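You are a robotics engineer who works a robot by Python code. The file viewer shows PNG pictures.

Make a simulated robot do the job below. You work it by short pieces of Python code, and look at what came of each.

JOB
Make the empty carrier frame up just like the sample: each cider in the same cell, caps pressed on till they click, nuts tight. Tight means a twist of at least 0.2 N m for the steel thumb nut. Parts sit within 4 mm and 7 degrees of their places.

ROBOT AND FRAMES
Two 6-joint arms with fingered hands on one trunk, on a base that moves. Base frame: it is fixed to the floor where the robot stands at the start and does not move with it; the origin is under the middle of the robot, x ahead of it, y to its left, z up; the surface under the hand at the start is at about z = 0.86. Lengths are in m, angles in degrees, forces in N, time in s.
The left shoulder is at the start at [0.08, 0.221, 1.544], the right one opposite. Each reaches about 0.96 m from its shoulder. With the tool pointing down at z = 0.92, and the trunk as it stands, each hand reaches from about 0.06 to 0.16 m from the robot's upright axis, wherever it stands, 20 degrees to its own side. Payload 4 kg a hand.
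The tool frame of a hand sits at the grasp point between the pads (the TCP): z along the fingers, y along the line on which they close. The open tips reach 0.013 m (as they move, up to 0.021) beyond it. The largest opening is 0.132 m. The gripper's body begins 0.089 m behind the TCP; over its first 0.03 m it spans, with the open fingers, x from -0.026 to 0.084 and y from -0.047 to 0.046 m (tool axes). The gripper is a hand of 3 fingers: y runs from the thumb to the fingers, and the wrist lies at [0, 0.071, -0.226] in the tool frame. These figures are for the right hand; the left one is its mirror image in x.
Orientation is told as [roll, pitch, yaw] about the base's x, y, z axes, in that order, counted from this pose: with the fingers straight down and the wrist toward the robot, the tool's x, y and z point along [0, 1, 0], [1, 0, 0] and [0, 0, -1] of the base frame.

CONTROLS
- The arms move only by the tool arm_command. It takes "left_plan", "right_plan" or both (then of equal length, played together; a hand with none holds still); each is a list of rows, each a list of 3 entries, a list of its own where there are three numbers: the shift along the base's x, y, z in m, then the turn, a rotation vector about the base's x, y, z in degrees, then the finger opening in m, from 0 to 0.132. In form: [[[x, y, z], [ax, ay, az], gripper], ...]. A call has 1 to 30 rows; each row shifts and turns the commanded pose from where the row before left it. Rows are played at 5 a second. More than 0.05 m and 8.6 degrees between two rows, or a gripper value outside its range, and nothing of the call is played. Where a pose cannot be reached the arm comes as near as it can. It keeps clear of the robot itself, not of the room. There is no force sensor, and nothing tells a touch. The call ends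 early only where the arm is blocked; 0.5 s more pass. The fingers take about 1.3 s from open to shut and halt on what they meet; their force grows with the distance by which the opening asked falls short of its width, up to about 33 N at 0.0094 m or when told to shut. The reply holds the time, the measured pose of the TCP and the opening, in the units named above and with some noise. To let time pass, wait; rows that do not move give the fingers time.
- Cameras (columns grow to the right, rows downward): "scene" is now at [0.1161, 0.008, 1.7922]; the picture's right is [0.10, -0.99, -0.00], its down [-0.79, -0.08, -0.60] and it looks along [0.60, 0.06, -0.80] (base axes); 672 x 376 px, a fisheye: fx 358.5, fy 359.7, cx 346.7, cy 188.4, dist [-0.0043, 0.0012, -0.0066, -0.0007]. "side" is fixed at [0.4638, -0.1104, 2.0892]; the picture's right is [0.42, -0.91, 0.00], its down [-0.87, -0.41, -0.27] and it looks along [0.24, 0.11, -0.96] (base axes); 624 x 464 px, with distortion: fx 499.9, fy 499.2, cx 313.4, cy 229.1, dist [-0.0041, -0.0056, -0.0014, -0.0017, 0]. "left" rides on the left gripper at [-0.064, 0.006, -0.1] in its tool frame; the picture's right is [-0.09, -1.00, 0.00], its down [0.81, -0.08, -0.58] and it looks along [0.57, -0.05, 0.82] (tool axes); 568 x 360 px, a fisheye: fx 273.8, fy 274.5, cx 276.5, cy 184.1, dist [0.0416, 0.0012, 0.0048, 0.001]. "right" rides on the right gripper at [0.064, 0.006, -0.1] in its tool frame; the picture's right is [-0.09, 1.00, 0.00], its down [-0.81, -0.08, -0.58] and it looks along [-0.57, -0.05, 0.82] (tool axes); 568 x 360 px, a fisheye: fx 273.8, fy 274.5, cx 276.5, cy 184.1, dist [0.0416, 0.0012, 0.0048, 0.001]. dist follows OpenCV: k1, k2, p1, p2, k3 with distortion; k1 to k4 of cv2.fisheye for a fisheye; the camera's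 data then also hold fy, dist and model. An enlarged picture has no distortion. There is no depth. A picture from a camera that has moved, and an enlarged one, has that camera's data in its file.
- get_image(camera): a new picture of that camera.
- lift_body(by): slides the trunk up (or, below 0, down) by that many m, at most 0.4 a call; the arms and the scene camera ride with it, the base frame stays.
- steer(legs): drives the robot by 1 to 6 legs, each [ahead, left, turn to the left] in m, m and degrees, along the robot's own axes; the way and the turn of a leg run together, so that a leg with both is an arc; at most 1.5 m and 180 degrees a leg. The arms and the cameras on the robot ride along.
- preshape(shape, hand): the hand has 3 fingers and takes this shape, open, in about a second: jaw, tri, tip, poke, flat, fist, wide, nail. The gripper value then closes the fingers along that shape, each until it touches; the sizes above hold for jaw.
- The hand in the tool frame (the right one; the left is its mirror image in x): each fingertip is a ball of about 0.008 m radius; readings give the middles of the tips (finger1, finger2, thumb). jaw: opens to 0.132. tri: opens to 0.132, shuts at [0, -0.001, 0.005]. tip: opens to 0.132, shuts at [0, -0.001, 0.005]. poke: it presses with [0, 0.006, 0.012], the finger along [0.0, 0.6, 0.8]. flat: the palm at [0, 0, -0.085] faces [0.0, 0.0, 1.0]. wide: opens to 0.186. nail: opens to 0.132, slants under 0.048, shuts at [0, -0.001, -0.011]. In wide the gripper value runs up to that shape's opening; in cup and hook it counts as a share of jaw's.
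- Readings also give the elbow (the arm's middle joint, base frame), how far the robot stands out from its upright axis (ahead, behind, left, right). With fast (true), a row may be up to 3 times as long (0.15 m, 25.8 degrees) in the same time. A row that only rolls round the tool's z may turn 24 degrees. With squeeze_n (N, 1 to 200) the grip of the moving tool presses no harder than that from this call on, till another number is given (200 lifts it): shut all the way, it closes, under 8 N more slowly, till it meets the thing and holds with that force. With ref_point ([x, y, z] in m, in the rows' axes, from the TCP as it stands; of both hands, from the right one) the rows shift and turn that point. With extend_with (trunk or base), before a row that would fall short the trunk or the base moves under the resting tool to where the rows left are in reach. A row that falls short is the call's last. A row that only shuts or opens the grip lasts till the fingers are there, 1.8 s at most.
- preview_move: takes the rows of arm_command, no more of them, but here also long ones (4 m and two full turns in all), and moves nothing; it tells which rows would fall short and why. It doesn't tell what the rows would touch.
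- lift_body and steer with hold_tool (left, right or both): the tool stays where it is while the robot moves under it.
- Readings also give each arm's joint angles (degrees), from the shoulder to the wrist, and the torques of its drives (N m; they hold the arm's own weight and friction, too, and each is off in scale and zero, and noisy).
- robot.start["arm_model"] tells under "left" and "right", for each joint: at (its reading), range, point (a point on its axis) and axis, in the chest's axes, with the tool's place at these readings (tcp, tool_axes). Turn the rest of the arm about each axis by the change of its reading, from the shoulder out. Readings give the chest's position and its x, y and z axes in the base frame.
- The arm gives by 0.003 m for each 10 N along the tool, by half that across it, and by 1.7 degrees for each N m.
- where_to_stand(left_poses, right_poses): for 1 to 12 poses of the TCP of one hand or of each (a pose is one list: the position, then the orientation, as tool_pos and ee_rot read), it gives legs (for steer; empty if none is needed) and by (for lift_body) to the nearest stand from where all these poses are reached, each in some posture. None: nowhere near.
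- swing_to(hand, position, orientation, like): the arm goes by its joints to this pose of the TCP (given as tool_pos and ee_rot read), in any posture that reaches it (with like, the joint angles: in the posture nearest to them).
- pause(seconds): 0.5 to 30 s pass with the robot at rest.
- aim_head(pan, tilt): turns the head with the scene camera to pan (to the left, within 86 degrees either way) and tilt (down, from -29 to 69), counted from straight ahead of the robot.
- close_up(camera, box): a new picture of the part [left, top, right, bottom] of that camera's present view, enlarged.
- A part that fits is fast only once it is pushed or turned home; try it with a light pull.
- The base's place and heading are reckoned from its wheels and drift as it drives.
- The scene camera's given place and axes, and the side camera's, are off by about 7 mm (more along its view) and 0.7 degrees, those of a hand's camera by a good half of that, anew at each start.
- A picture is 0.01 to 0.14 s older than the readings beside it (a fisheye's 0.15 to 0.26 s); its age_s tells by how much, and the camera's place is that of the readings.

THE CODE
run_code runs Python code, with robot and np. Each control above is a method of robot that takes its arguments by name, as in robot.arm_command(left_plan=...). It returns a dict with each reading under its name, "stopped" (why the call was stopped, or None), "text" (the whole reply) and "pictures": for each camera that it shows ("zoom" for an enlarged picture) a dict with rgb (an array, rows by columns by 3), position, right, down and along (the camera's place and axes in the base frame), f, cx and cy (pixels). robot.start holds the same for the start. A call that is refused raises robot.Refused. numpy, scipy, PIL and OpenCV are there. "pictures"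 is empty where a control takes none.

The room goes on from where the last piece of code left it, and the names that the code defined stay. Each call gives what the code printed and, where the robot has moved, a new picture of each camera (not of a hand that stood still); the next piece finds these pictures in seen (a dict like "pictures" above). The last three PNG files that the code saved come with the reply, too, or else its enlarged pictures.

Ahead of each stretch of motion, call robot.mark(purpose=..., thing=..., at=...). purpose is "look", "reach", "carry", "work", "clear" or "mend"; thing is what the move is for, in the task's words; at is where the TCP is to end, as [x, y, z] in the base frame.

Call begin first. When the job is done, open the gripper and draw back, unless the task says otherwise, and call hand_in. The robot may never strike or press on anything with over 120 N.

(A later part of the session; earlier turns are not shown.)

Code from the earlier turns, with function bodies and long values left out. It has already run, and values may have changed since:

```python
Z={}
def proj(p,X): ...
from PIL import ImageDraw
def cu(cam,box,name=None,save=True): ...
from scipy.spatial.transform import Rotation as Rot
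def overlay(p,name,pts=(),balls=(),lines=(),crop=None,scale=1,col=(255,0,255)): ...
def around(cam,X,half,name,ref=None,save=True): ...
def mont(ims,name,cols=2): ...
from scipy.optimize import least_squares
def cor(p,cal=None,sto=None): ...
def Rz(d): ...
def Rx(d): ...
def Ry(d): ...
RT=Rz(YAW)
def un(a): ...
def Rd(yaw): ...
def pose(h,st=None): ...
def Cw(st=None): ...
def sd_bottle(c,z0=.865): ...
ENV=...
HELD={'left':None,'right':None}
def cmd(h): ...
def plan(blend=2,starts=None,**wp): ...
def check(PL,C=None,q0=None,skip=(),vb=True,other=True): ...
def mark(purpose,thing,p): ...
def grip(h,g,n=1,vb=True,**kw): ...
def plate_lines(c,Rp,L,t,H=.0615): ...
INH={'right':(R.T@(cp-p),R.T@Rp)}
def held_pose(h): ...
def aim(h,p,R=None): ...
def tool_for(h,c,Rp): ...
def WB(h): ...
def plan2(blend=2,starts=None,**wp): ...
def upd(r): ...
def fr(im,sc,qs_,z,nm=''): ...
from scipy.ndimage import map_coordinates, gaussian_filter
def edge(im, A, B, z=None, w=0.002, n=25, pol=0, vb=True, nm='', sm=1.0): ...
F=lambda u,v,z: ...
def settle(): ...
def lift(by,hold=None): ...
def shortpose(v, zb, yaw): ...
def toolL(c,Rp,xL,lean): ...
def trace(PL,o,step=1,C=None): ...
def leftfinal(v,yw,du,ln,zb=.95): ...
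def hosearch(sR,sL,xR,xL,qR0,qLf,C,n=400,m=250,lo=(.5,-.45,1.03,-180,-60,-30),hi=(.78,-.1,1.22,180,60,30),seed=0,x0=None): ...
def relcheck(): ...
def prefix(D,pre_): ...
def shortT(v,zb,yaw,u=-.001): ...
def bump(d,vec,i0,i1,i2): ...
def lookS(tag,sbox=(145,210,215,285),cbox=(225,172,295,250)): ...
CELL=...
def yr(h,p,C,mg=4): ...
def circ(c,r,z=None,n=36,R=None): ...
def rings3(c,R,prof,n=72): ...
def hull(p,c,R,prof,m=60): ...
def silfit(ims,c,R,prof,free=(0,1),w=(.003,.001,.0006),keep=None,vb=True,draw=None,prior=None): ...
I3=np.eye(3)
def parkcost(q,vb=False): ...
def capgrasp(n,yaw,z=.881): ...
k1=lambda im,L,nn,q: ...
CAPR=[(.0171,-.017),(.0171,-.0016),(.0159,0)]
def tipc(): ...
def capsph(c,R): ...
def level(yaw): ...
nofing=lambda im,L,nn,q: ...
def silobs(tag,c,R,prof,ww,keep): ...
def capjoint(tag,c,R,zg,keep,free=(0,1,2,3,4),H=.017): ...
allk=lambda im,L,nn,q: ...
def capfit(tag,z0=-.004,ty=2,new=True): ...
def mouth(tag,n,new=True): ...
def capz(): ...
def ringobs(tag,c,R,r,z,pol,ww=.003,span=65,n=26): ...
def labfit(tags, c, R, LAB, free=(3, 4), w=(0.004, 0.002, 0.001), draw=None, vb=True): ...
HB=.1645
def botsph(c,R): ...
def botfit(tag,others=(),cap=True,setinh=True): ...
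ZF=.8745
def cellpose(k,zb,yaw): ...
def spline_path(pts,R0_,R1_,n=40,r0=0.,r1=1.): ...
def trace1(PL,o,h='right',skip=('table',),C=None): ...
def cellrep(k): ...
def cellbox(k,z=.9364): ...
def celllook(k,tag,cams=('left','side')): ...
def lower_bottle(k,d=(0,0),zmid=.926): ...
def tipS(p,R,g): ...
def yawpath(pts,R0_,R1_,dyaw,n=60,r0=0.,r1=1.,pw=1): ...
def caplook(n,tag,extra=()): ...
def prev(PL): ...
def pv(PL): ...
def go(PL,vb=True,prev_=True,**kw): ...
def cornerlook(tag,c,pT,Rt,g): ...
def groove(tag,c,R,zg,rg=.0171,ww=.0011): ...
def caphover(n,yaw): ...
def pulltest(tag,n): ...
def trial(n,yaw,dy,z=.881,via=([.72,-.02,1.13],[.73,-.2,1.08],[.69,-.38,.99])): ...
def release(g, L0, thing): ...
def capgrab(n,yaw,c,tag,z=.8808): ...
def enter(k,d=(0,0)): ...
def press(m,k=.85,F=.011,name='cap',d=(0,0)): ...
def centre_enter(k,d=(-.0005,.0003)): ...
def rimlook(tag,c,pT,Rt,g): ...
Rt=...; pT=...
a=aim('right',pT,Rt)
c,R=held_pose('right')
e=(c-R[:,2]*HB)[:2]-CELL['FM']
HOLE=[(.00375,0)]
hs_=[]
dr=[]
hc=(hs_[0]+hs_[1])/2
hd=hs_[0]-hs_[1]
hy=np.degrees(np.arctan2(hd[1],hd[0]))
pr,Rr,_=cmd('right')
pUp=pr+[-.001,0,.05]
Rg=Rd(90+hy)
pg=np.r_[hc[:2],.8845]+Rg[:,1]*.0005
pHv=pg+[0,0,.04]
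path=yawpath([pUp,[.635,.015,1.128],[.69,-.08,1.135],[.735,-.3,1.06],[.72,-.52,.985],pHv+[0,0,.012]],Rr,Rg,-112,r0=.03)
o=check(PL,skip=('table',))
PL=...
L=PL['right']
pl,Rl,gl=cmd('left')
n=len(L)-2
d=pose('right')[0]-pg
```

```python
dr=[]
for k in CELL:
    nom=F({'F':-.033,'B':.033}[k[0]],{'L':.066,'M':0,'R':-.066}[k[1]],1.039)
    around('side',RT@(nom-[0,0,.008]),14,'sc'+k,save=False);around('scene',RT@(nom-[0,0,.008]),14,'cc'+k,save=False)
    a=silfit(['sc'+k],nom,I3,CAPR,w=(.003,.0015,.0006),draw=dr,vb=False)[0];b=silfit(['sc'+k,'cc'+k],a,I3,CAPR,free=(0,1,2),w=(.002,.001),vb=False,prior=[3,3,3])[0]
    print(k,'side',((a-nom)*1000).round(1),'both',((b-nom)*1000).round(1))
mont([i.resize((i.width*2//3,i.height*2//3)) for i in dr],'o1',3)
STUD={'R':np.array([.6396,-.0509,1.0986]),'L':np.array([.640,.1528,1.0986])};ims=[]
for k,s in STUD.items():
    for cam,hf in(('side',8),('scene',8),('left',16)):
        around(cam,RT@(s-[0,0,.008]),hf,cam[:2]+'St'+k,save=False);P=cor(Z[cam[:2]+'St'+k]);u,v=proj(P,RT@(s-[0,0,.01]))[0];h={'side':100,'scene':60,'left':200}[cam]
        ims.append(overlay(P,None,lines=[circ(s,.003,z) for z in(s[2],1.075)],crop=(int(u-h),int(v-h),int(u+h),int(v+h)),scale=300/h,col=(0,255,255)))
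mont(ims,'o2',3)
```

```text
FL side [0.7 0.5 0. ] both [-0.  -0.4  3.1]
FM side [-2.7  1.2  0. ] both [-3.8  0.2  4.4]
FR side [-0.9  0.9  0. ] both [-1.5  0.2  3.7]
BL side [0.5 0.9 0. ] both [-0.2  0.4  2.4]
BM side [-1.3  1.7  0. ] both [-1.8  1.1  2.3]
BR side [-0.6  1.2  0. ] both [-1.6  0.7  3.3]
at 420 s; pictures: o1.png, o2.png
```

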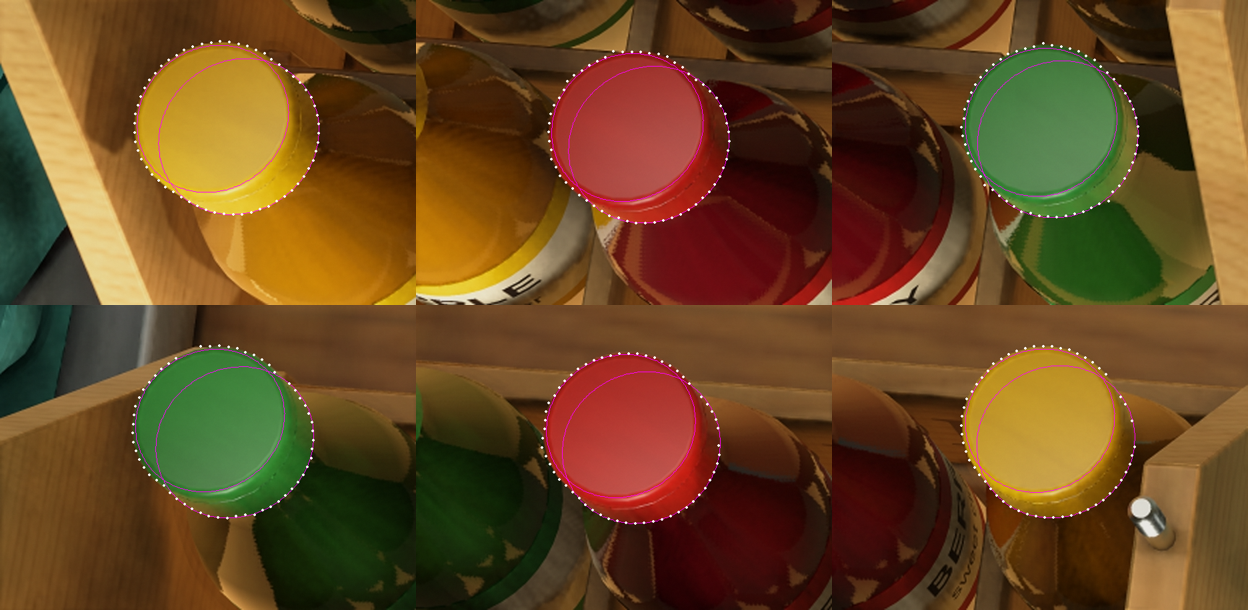

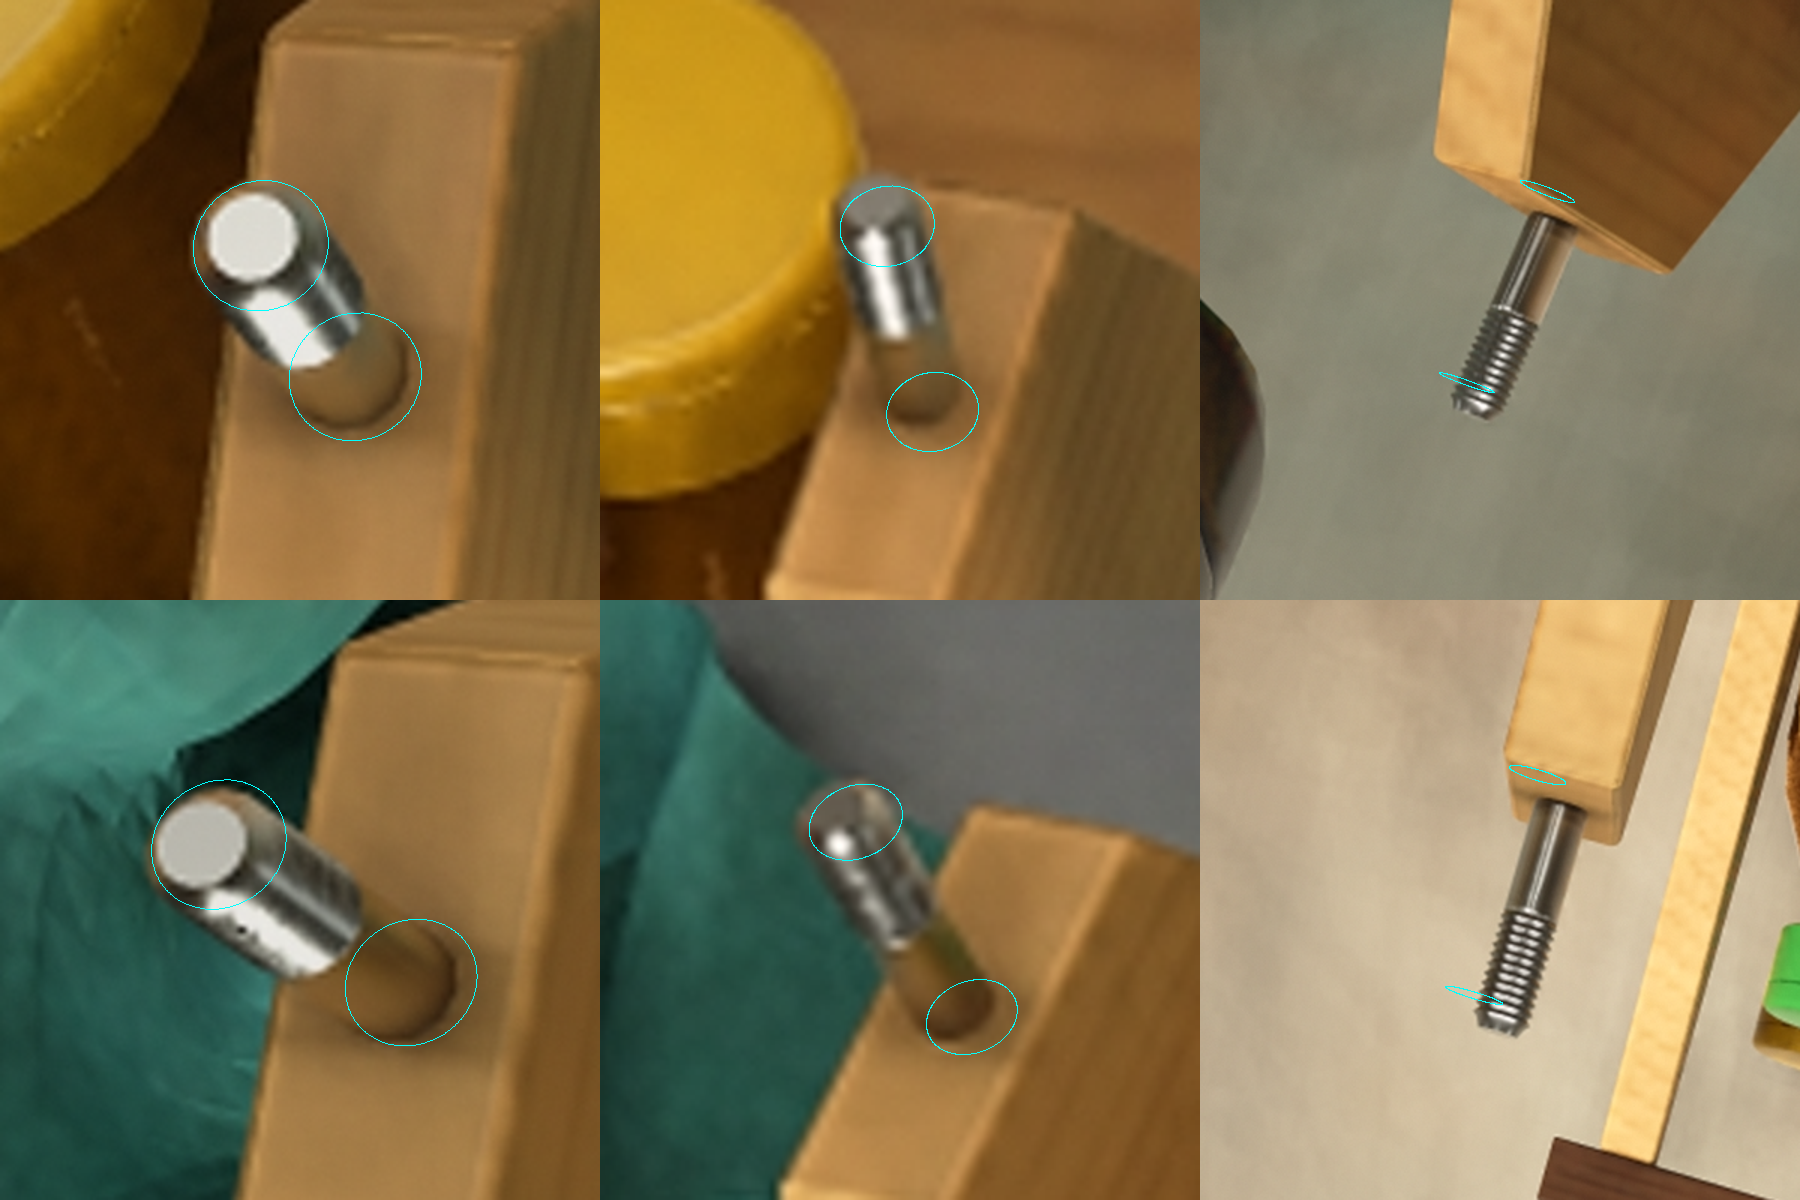

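```python
HL,HW,HH,HX=.234,.026,.014,.1019
def lineobs(tag,c,R,A,B,ww,n=14):
    p=cor(Z[tag]);G=gaussian_filter(np.sqrt(p['rgb'].astype(float)),(1.,1.,0));out=[];A=np.array(A,float);B=np.array(B,float)
    for t in(np.arange(n)+.5)/n:
        L_=A+(B-A)*t;X=c+R@L_;q0,q1=proj(p,np.array([X,X+R@un(B-A)*.001])@RT.T);tt=un(q1-q0);nn=np.array([tt[1],-tt[0]]);k=p['f']/np.linalg.norm(RT@X-p['position'])
        if not(8<q0[0]<G.shape[1]-8 and 8<q0[1]<G.shape[0]-8) or (RT@X-p['position'])@p['along']<0: continue
        s=np.linspace(-ww,ww,61)*k;pr=0
        for dt in(-3,0,3):
            Q=q0+tt*dt+np.outer(s,nn);pr=pr+np.stack([map_coordinates(G[...,j],[Q[:,1],Q[:,0]],order=1,mode='nearest') for j in range(3)],1)
        g=np.linalg.norm(np.gradient(pr,axis=0),axis=1);i=g[1:-1].argmax()+1;w_=np.maximum(g-g[i]*.8,0)*(np.abs(np.arange(61)-i)<8)
        if 1<i<59: out.append((L_,q0+nn*(s@w_/w_.sum()),nn))
    return out
def holeobs(tag,c,R,x,ww,r=.00375,z=HH/2):
    cc=c+R@[x,0,z];ob=silobs(tag,cc,R,[(r,0)],ww,allk);return [(L_+[x,0,z],T,N) for L_,T,N in ob[::2]]
def fitobs(getobs,c,R,w,free=range(6),prior=(30,30,30,3,3,3),vb=True):
    free=list(free)
    for ww in w:
        ob={t:[np.array(x) for x in zip(*l)] for t,l in getobs(c,R,ww).items() if len(l)>2}
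        def f(x):
            y=np.zeros(6);y[free]=x;Rr=R@Rot.from_rotvec(y[3:]).as_matrix();r=[]
            for t,(L_,T,N) in ob.items():
                p=cor(Z[t]);X=(L_@Rr.T+c+y[:3])@RT.T;r.append(((proj(p,X)-T)*N).sum(1)*np.linalg.norm(X-p['position'],axis=1)/p['f']*1000)
            return np.r_[np.concatenate(r),x*np.array(prior)[free]]
        so=least_squares(f,np.zeros(len(free)),loss='cauchy',f_scale=.2);y=np.zeros(6);y[free]=so.x;c=c+y[:3];R=R@Rot.from_rotvec(y[3:]).as_matrix()
    if vb: print({t:len(o[0]) for t,o in ob.items()},'med %.2f'%np.median(np.abs(so.fun[:-len(free)])))
    return c,R,ob
def barlines(c,R): return plate_lines(c,R,HL,HW,H=HH)+[circ(c+R@[x,0,z],.00375,R=R) for x in(-HX,HX) for z in(HH/2,)]
def barsph(c,R): return np.c_[np.array([(x,y,0) for x in np.linspace(-.11,.11,23) for y in(-.006,.006)])@R.T+c,np.full(46,.0072)]
def barfit_r(tag,c,R):
    cu('right',[190,0,380,190],tag+'a',False);cu('right',[235,205,355,325],tag+'b',False)
    def go_(c,R,ww):
        e=lambda t,x0,x1:sum([lineobs(t,c,R,(x0,s*HW/2,HH/2),(x1,s*HW/2,HH/2),ww) for s in(-1,1)],[])
        return {tag+'a':e(tag+'a',-.068,-.022),tag+'b':e(tag+'b',.03,.113)+lineobs(tag+'b',c,R,(HL/2,-.011,HH/2),(HL/2,.011,HH/2),ww,8)+holeobs(tag+'b',c,R,HX,min(ww,.0015))}
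    c,R,ob=fitobs(go_,c,R,(.004,.002,.001,.0007));ims=[]
    for t,(L_,T,N) in ob.items():
        I=overlay(cor(Z[t]),None,lines=barlines(c,R),scale=1.5,col=(0,255,255));d=ImageDraw.Draw(I)
        for a,b in(T+.5)*1.5-.5: d.ellipse([a-1.5,b-1.5,a+1.5,b+1.5],fill=(255,0,255))
        ims.append(I)
    mont(ims,'o1');return c,R
def setbar(c,R):
    p,Rt=pose('right');INH['right']=(Rt.T@(c-p),Rt.T@R);HELD['right']=barsph(*INH['right'])
    print('bar in tool',INH['right'][0].round(4),'rot deg',np.degrees(Rot.from_matrix(INH['right'][1]@np.diag([-1,1,-1])).as_rotvec()).round(2))
cb,Rb=barfit_r('rHb',np.r_[hc[:2]+[0,.001],.8798],Rz(hy));print(cb,np.degrees(Rot.from_matrix(Rb).as_rotvec()).round(2));setbar(cb,Rb)
around('side',RT@np.r_[hs_[1][:2],.8868],9,'shn2',save=False);print(silfit(['shn2'],cb+Rb@[-HX,0,HH/2],I3,HOLE,w=(.003,.001,.0005))[0],cb+Rb@[-HX,0,HH/2],cb+Rb@[HX,0,HH/2])
```

```text
{'rHba': 28, 'rHbb': 59} med 0.04
[ 0.6817 -0.6288  0.8814] [-4.08  0.07  0.8 ]
bar in tool [ 0.0015 -0.0004  0.0044] rot deg [ 4.14  0.16 -0.79]
['shn2'] c [ 0.5825 -0.629   0.8886] axis [0. 0. 1.] r 0.0037 med res mm 0.09 inl 57 / 58
[ 0.5825 -0.629   0.8886] [ 0.5798 -0.6297  0.8886] [ 0.7836 -0.6269  0.8882]
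at 420 s; pictures: o1.png
```

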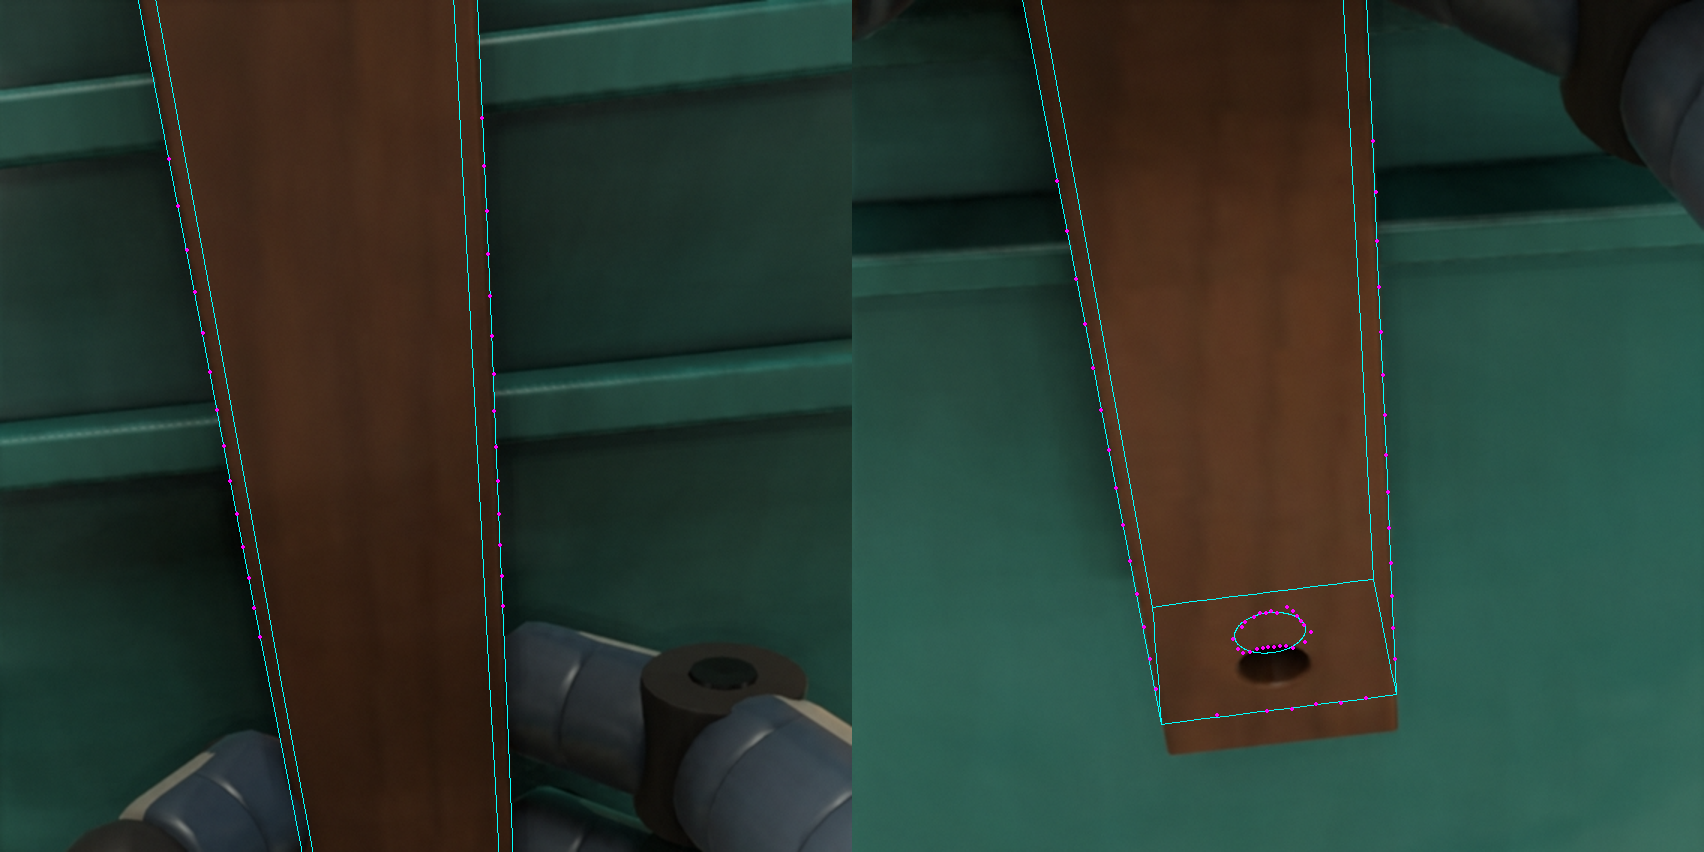

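```python
def barfit_r(tag,c,R,extra=(),new=True,w=(.002,.0012,.0008)):
    if new: cu('right',[190,0,380,190],tag+'a',False);cu('right',[235,205,355,325],tag+'b',False)
    def go_(c,R,ww):
        e=lambda t,x0,x1:sum([lineobs(t,c,R,(x0,s*HW/2,HH/2),(x1,s*HW/2,HH/2),ww) for s in(-1,1)],[])
        o={tag+'a':e(tag+'a',-.068,-.022),tag+'b':e(tag+'b',.03,.113)+lineobs(tag+'b',c,R,(HL/2,-.011,HH/2),(HL/2,.011,HH/2),ww,12)+holeobs(tag+'b',c,R,HX,min(ww,.0012))}
        for t,x in extra: o[t]=holeobs(t,c,R,x,ww)
        return o
    c,R,ob=fitobs(go_,c,R,w);ims=[]
    for t,(L_,T,N) in list(ob.items())[:2]:
        I=overlay(cor(Z[t]),None,lines=barlines(c,R),scale=1.5,col=(0,255,255));d=ImageDraw.Draw(I)
        for a,b in(T+.5)*1.5-.5: d.ellipse([a-1.5,b-1.5,a+1.5,b+1.5],fill=(255,0,255))
        ims.append(I)
    mont(ims,'o1');print(c.round(4),'rot',np.degrees(Rot.from_matrix(R).as_rotvec()).round(2));return c,R
for ex in((),[('shn2',-HX)]):
    c2,R2=barfit_r('rHb',cb+[.0038,0,.0005],Rb,extra=ex,new=False);setbar(c2,R2)
```

```text
{'rHba': 28, 'rHbb': 70} med 0.07
[ 0.6867 -0.6286  0.8814] rot [-3.03 -0.37  0.81]
bar in tool [-0.0036 -0.0002  0.0044] rot deg [ 3.09 -0.29 -0.8 ]
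{'rHba': 28, 'rHbb': 70, 'shn2': 29} med 0.14
[ 0.6849 -0.6287  0.8813] rot [-3.51 -0.98  0.76]
bar in tool [-0.0018 -0.0003  0.0045] rot deg [ 3.58 -0.89 -0.76]
at 420 s; pictures: o1.png
```

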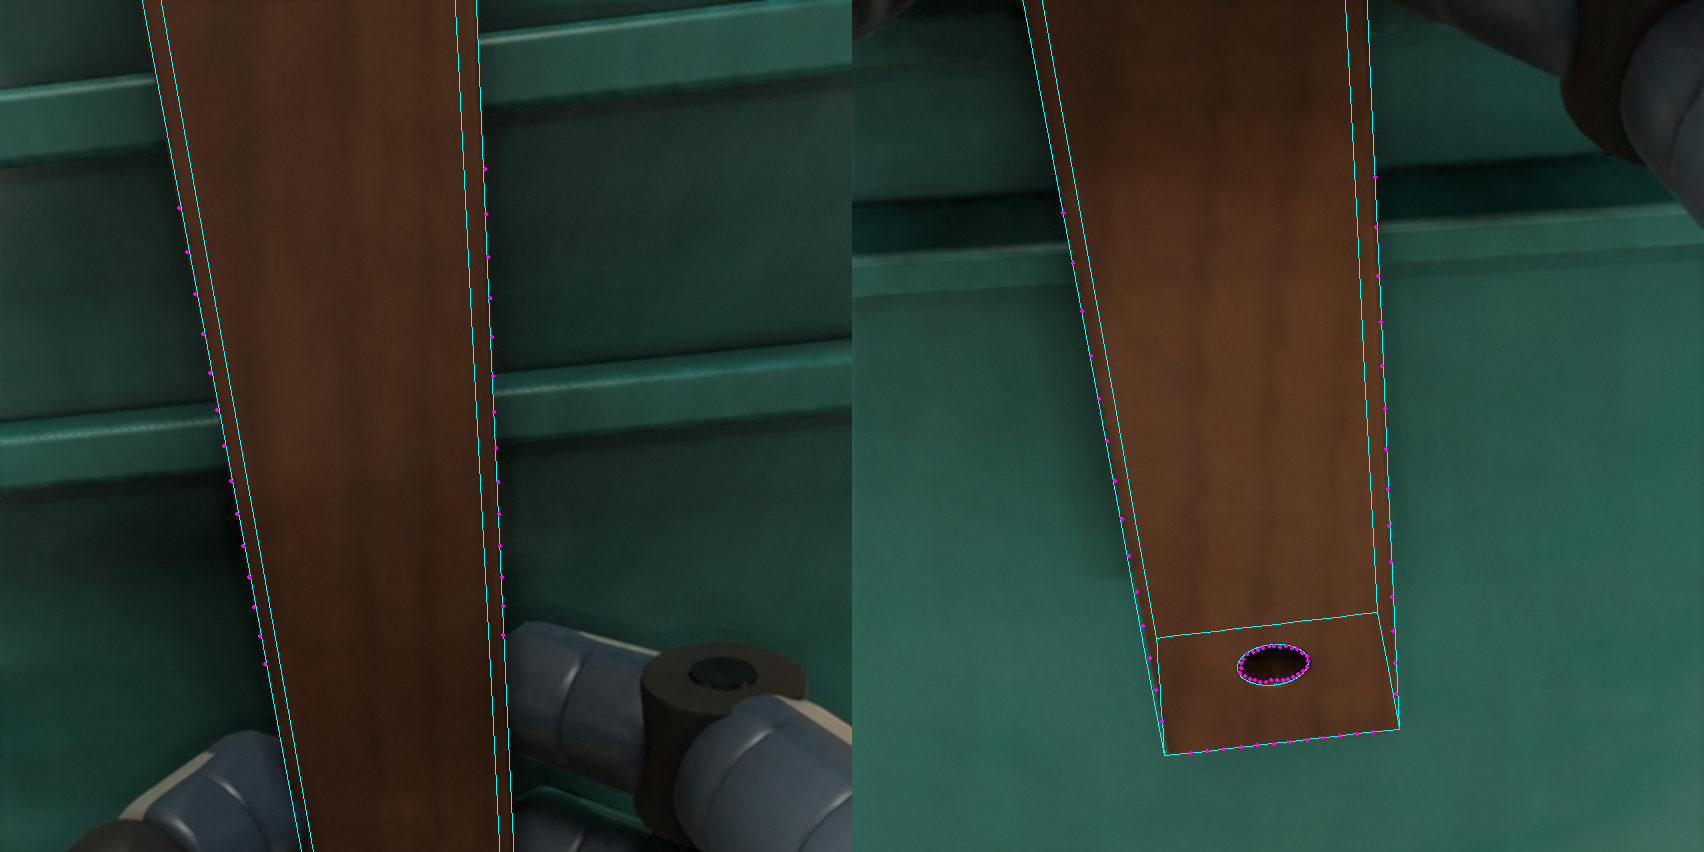

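```python
setbar(c2+[.0003,0,0],Rz(.78)@Ry(-.4)@Rx(-3.2));ENV.pop('handle',None)
STUD={'R':np.array([.6398,-.0505,1.0986]),'L':np.array([.6400,.1532,1.0986])}
SC=(STUD['R']+STUD['L'])/2;sd_=STUD['L']-STUD['R'];RB=Rz(np.degrees(np.arctan2(sd_[1],sd_[0])))
def barT(zb): return np.r_[SC[:2],zb+HH/2],RB
pr,Rr,g=cmd('right');pH,RH=tool_for('right',*barT(1.109));pH=pH+[0,-.001,0];pe,Re=tool_for('right',*barT(1.075))
path=yawpath([pr+[0,0,.02],[.705,-.575,.99],[.725,-.42,1.09],[.715,-.22,1.14],[.675,-.04,1.143],pH+[.003,-.008,.012]],Rr,RH,90,r0=.05,r1=.92,n=100)
PL=plan(blend=3,right=[dict(p=pr+[0,0,.02],v=.5),dict(path=path,v=.95),dict(p=pH,v=.35)])
o=check(PL,skip=('table',));trace1(PL,o);ok=pv({'right':PL['right']+[(pe,Re,0)]});print(ok)
assert ok and o['right']['cl'][0]>.007
mark('carry','handle',pe)
go(PL,prev_=False);settle()
c2,R2=barfit_r('rHc',*held_pose('right'));setbar(c2,R2)
def studlook(tag,c,R):
    ims=[]
    for k,s in STUD.items():
        for cam,hf in(('side',8),('scene',8),('left',16)):
            t=cam[:2]+tag+k;around(cam,RT@(s+[0,0,.005]),hf,t,save=False);P=cor(Z[t]);u,v=proj(P,RT@(s+[0,0,.005]))[0];h={'side':150,'scene':90,'left':270}[cam]
            ims.append(overlay(P,None,lines=[circ(s,.003,z) for z in(s[2],1.075)]+barlines(c,R),crop=(int(u-h),int(v-h),int(u+h),int(v+h)),scale=300/h,col=(0,255,255)))
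    mont(ims,'o2',3)
studlook('H1',c2,R2)
def barrep():
    c,R=held_pose('right')
    for k,x in(('R',-HX),('L',HX)): print(k,'hole bottom - stud top mm',((c+R@[x,0,-HH/2]-STUD[k])*1000).round(1),end='  ')
    print('roll %.1f'%np.degrees(R[0,2]),'hand err',((pose('right')[0]-cmd('right')[0])*1000).round(1))
barrep()
```

```text
bar in tool [-0.0021 -0.0003  0.0045] rot deg [ 3.26 -0.34 -0.76]
right rows 23 margin (6.0, 13.5, 'j4') clear (0.0086, 'wallR', 37, 23.0) maxstep 6 q [ -34.   29.   87.  -33.  -98. -125.]
arm-arm [ 0.1637  7.     11.     23.    ]
0 [ 0.685 -0.629  0.884] yaw 90 g 0.000 119.0 pot 78 zmin 0.872
1 [ 0.685 -0.629  0.889] yaw 90 g 0.000 119.1 pot 78 zmin 0.876
2 [ 0.687 -0.625  0.903] yaw 90 g 0.000 122.7 pot 78 zmin 0.890
3 [ 0.691 -0.614  0.928] yaw 91 g 0.000 134.7 pot 78 zmin 0.915
4 [ 0.698 -0.595  0.96 ] yaw 95 g 0.000 146.2 pot 19 zmin 0.948
5 [ 0.706 -0.568  0.993] yaw 100 g 0.000 154.2 nut1 6 zmin 0.980
6 [ 0.712 -0.538  1.021] yaw 105 g 0.000 158.2 nut1 7 zmin 1.009
7 [ 0.717 -0.504  1.046] yaw 111 g 0.000 166.4 nut1 7 zmin 1.033
8 [ 0.721 -0.467  1.067] yaw 117 g 0.000 177.8 nut1 47 zmin 1.054
9 [ 0.724 -0.428  1.085] yaw 122 g 0.000 191.7 nut1 45 zmin 1.072
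10 [ 0.725 -0.389  1.101] yaw 128 g 0.000 206.6 nut1 37 zmin 1.088
11 [ 0.725 -0.348  1.114] yaw 134 g 0.000 219.7 nut1 35 zmin 1.092
12 [ 0.723 -0.307  1.125] yaw 139 g 0.000 206.6 wallR 79 zmin 1.095
13 [ 0.72  -0.265  1.133] yaw 145 g 0.000 167.2 wallR 79 zmin 1.099
14 [ 0.715 -0.223  1.139] yaw 151 g 0.000 131.6 wallR 79 zmin 1.103
15 [ 0.708 -0.181  1.143] yaw 156 g 0.000 101.3 wallR 75 zmin 1.109
16 [ 0.7   -0.139  1.145] yaw 162 g 0.000 75.0 wallR 69 zmin 1.115
17 [ 0.691 -0.098  1.145] yaw 168 g 0.000 56.8 wallR 65 zmin 1.122
18 [ 0.679 -0.057  1.143] yaw 173 g 0.000 41.4 wallR 15 zmin 1.130
19 [ 0.666 -0.017  1.14 ] yaw 177 g 0.000 31.0 wallR 49 zmin 1.127
20 [0.653 0.016 1.134] yaw 179 g 0.000 21.8 wallR 43 zmin 1.121
21 [0.644 0.038 1.127] yaw 179 g 0.000 15.1 wallR 39 zmin 1.114
22 [0.64  0.047 1.123] yaw 179 g 0.000 10.5 wallR 37 zmin 1.110
23 [0.64  0.048 1.121] yaw 179 g 0.000 8.6 wallR 37 zmin 1.108
True
right p [0.6379 0.0486 1.1208] yaw 179.3 z [-0.057 -0.005 -0.998] err mm [-2.   0.3  0.3] deg [0.  0.  0.1] g 0.0229 q [ -34.1   29.2   87.4  -33.5  -98.  -125. ]
{'rHca': 28, 'rHcb': 67} med 0.07
[0.6389 0.0536 1.1158] rot [-1.52 -0.91 90.17]
bar in tool [-0.0051 -0.0011  0.0049] rot deg [ 4.82  0.05 -0.89]
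R hole bottom - stud top mm [-0.4  2.2 10.9]  L hole bottom - stud top mm [-1.2  2.3  9.5]  roll -1.5 hand err [-1.9  0.2  0.3]
at 426 s; pictures: scene, right, side, o1.png, o2.png
```

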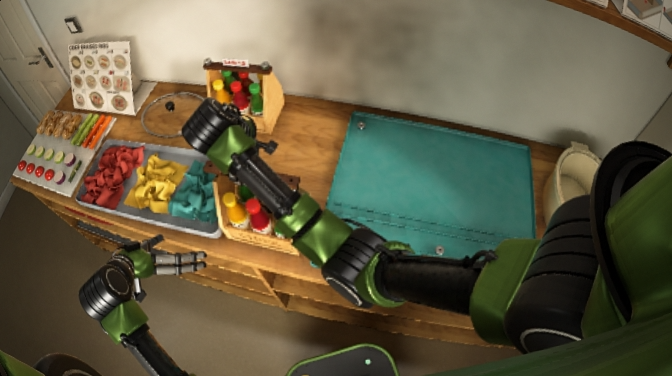

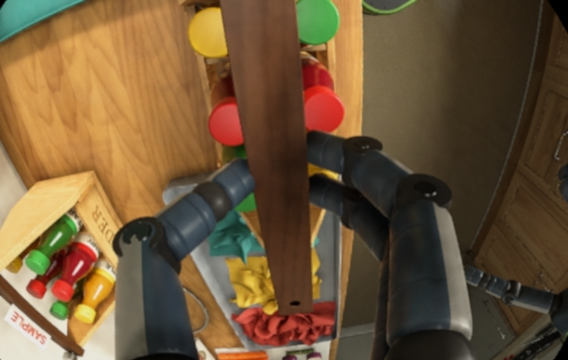

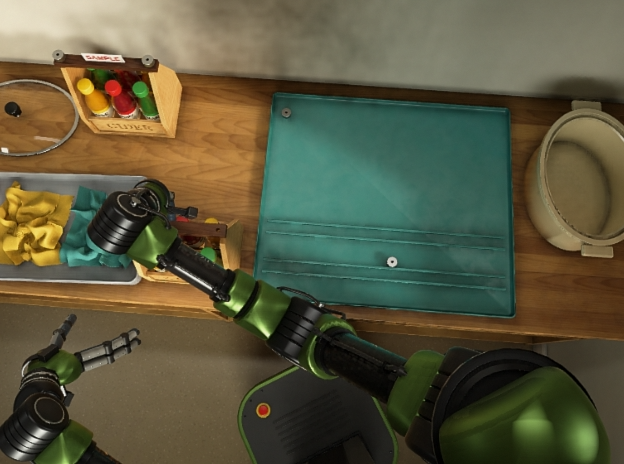

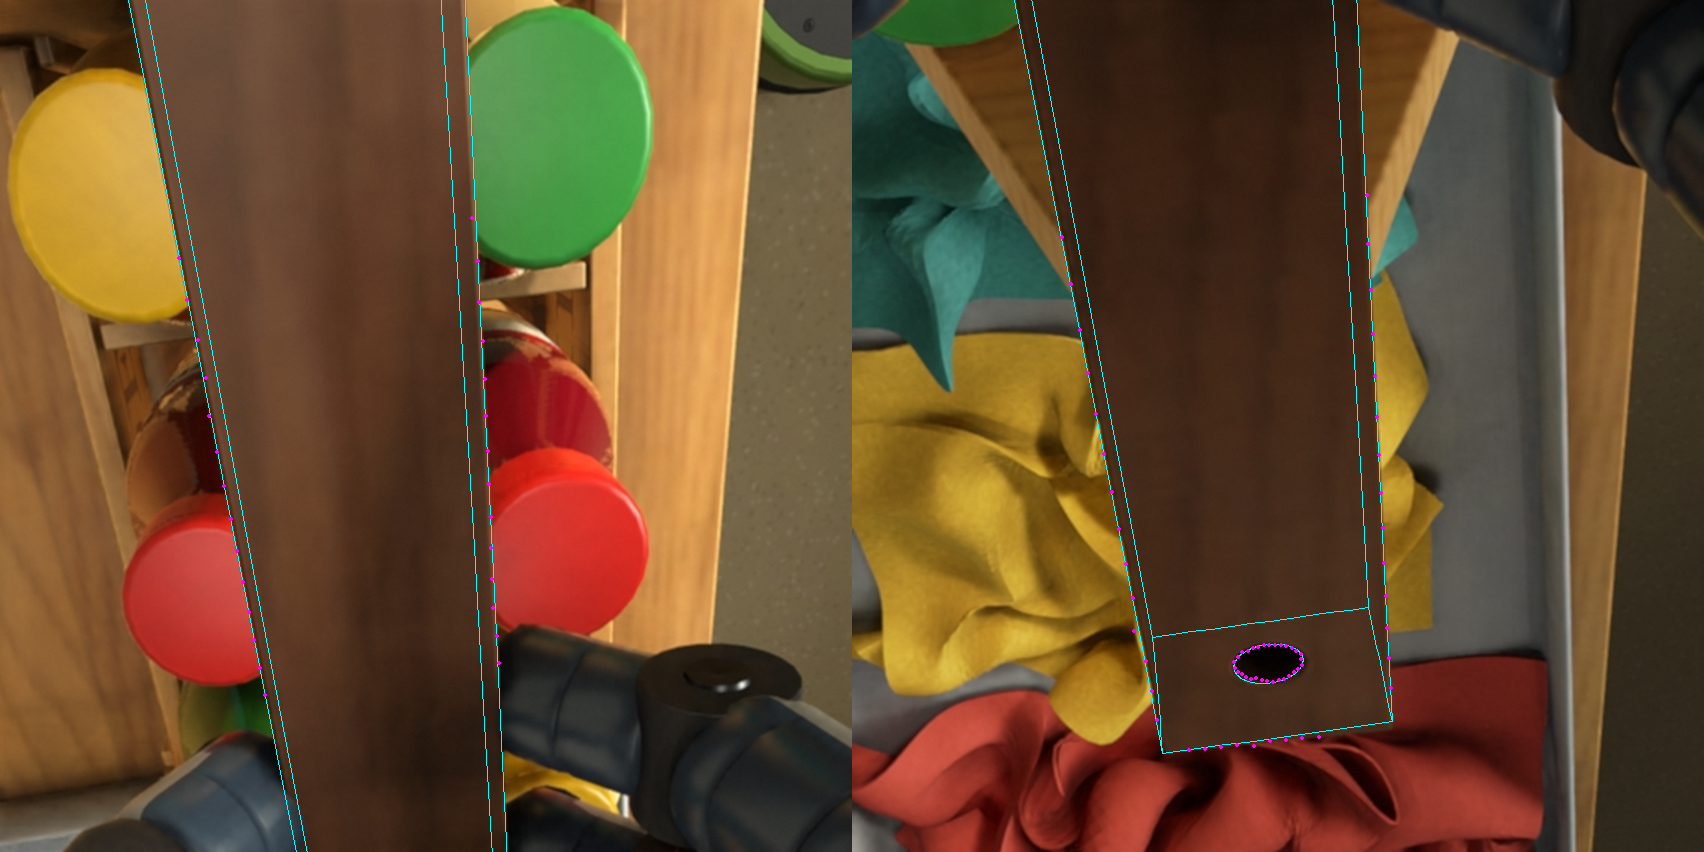

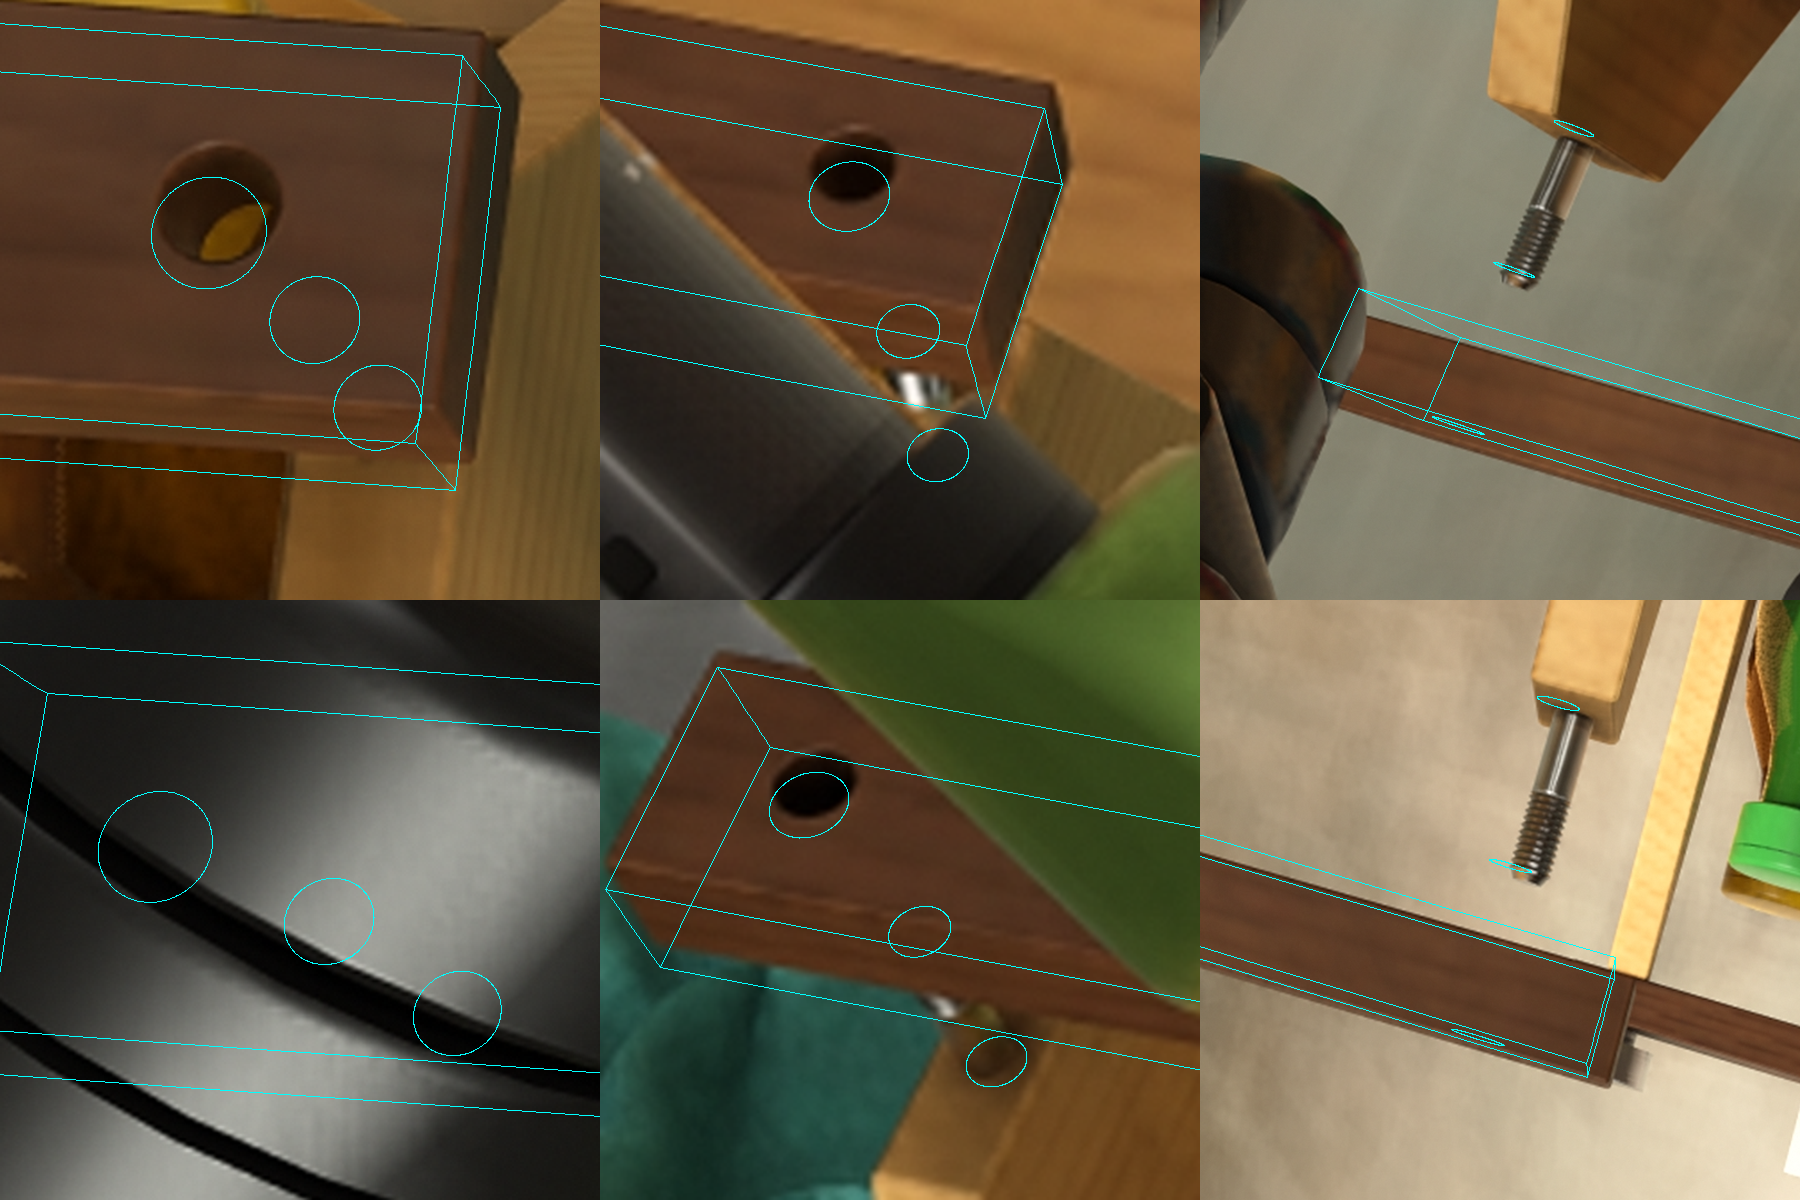

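```python
import inspect
c0,R0=held_pose('right')
c1,R1=barfit_r('rHc',c0,R0,extra=[('siH1R',-HX)],new=False)
for k,x in(('R',-HX),('L',HX)): print(k,((c1+R1@[x,0,-HH/2]-STUD[k])*1000).round(1))
studlook('H1b',c1,R1)
```

```text
{'rHca': 28, 'rHcb': 67, 'siH1R': 18} med 0.09
[0.6384 0.0535 1.1162] rot [ 2.17  3.13 90.16]
R [-1.4  2.  11.7]
L [-2.4  2.1  9.5]
at 426 s; pictures: o1.png, o2.png
```

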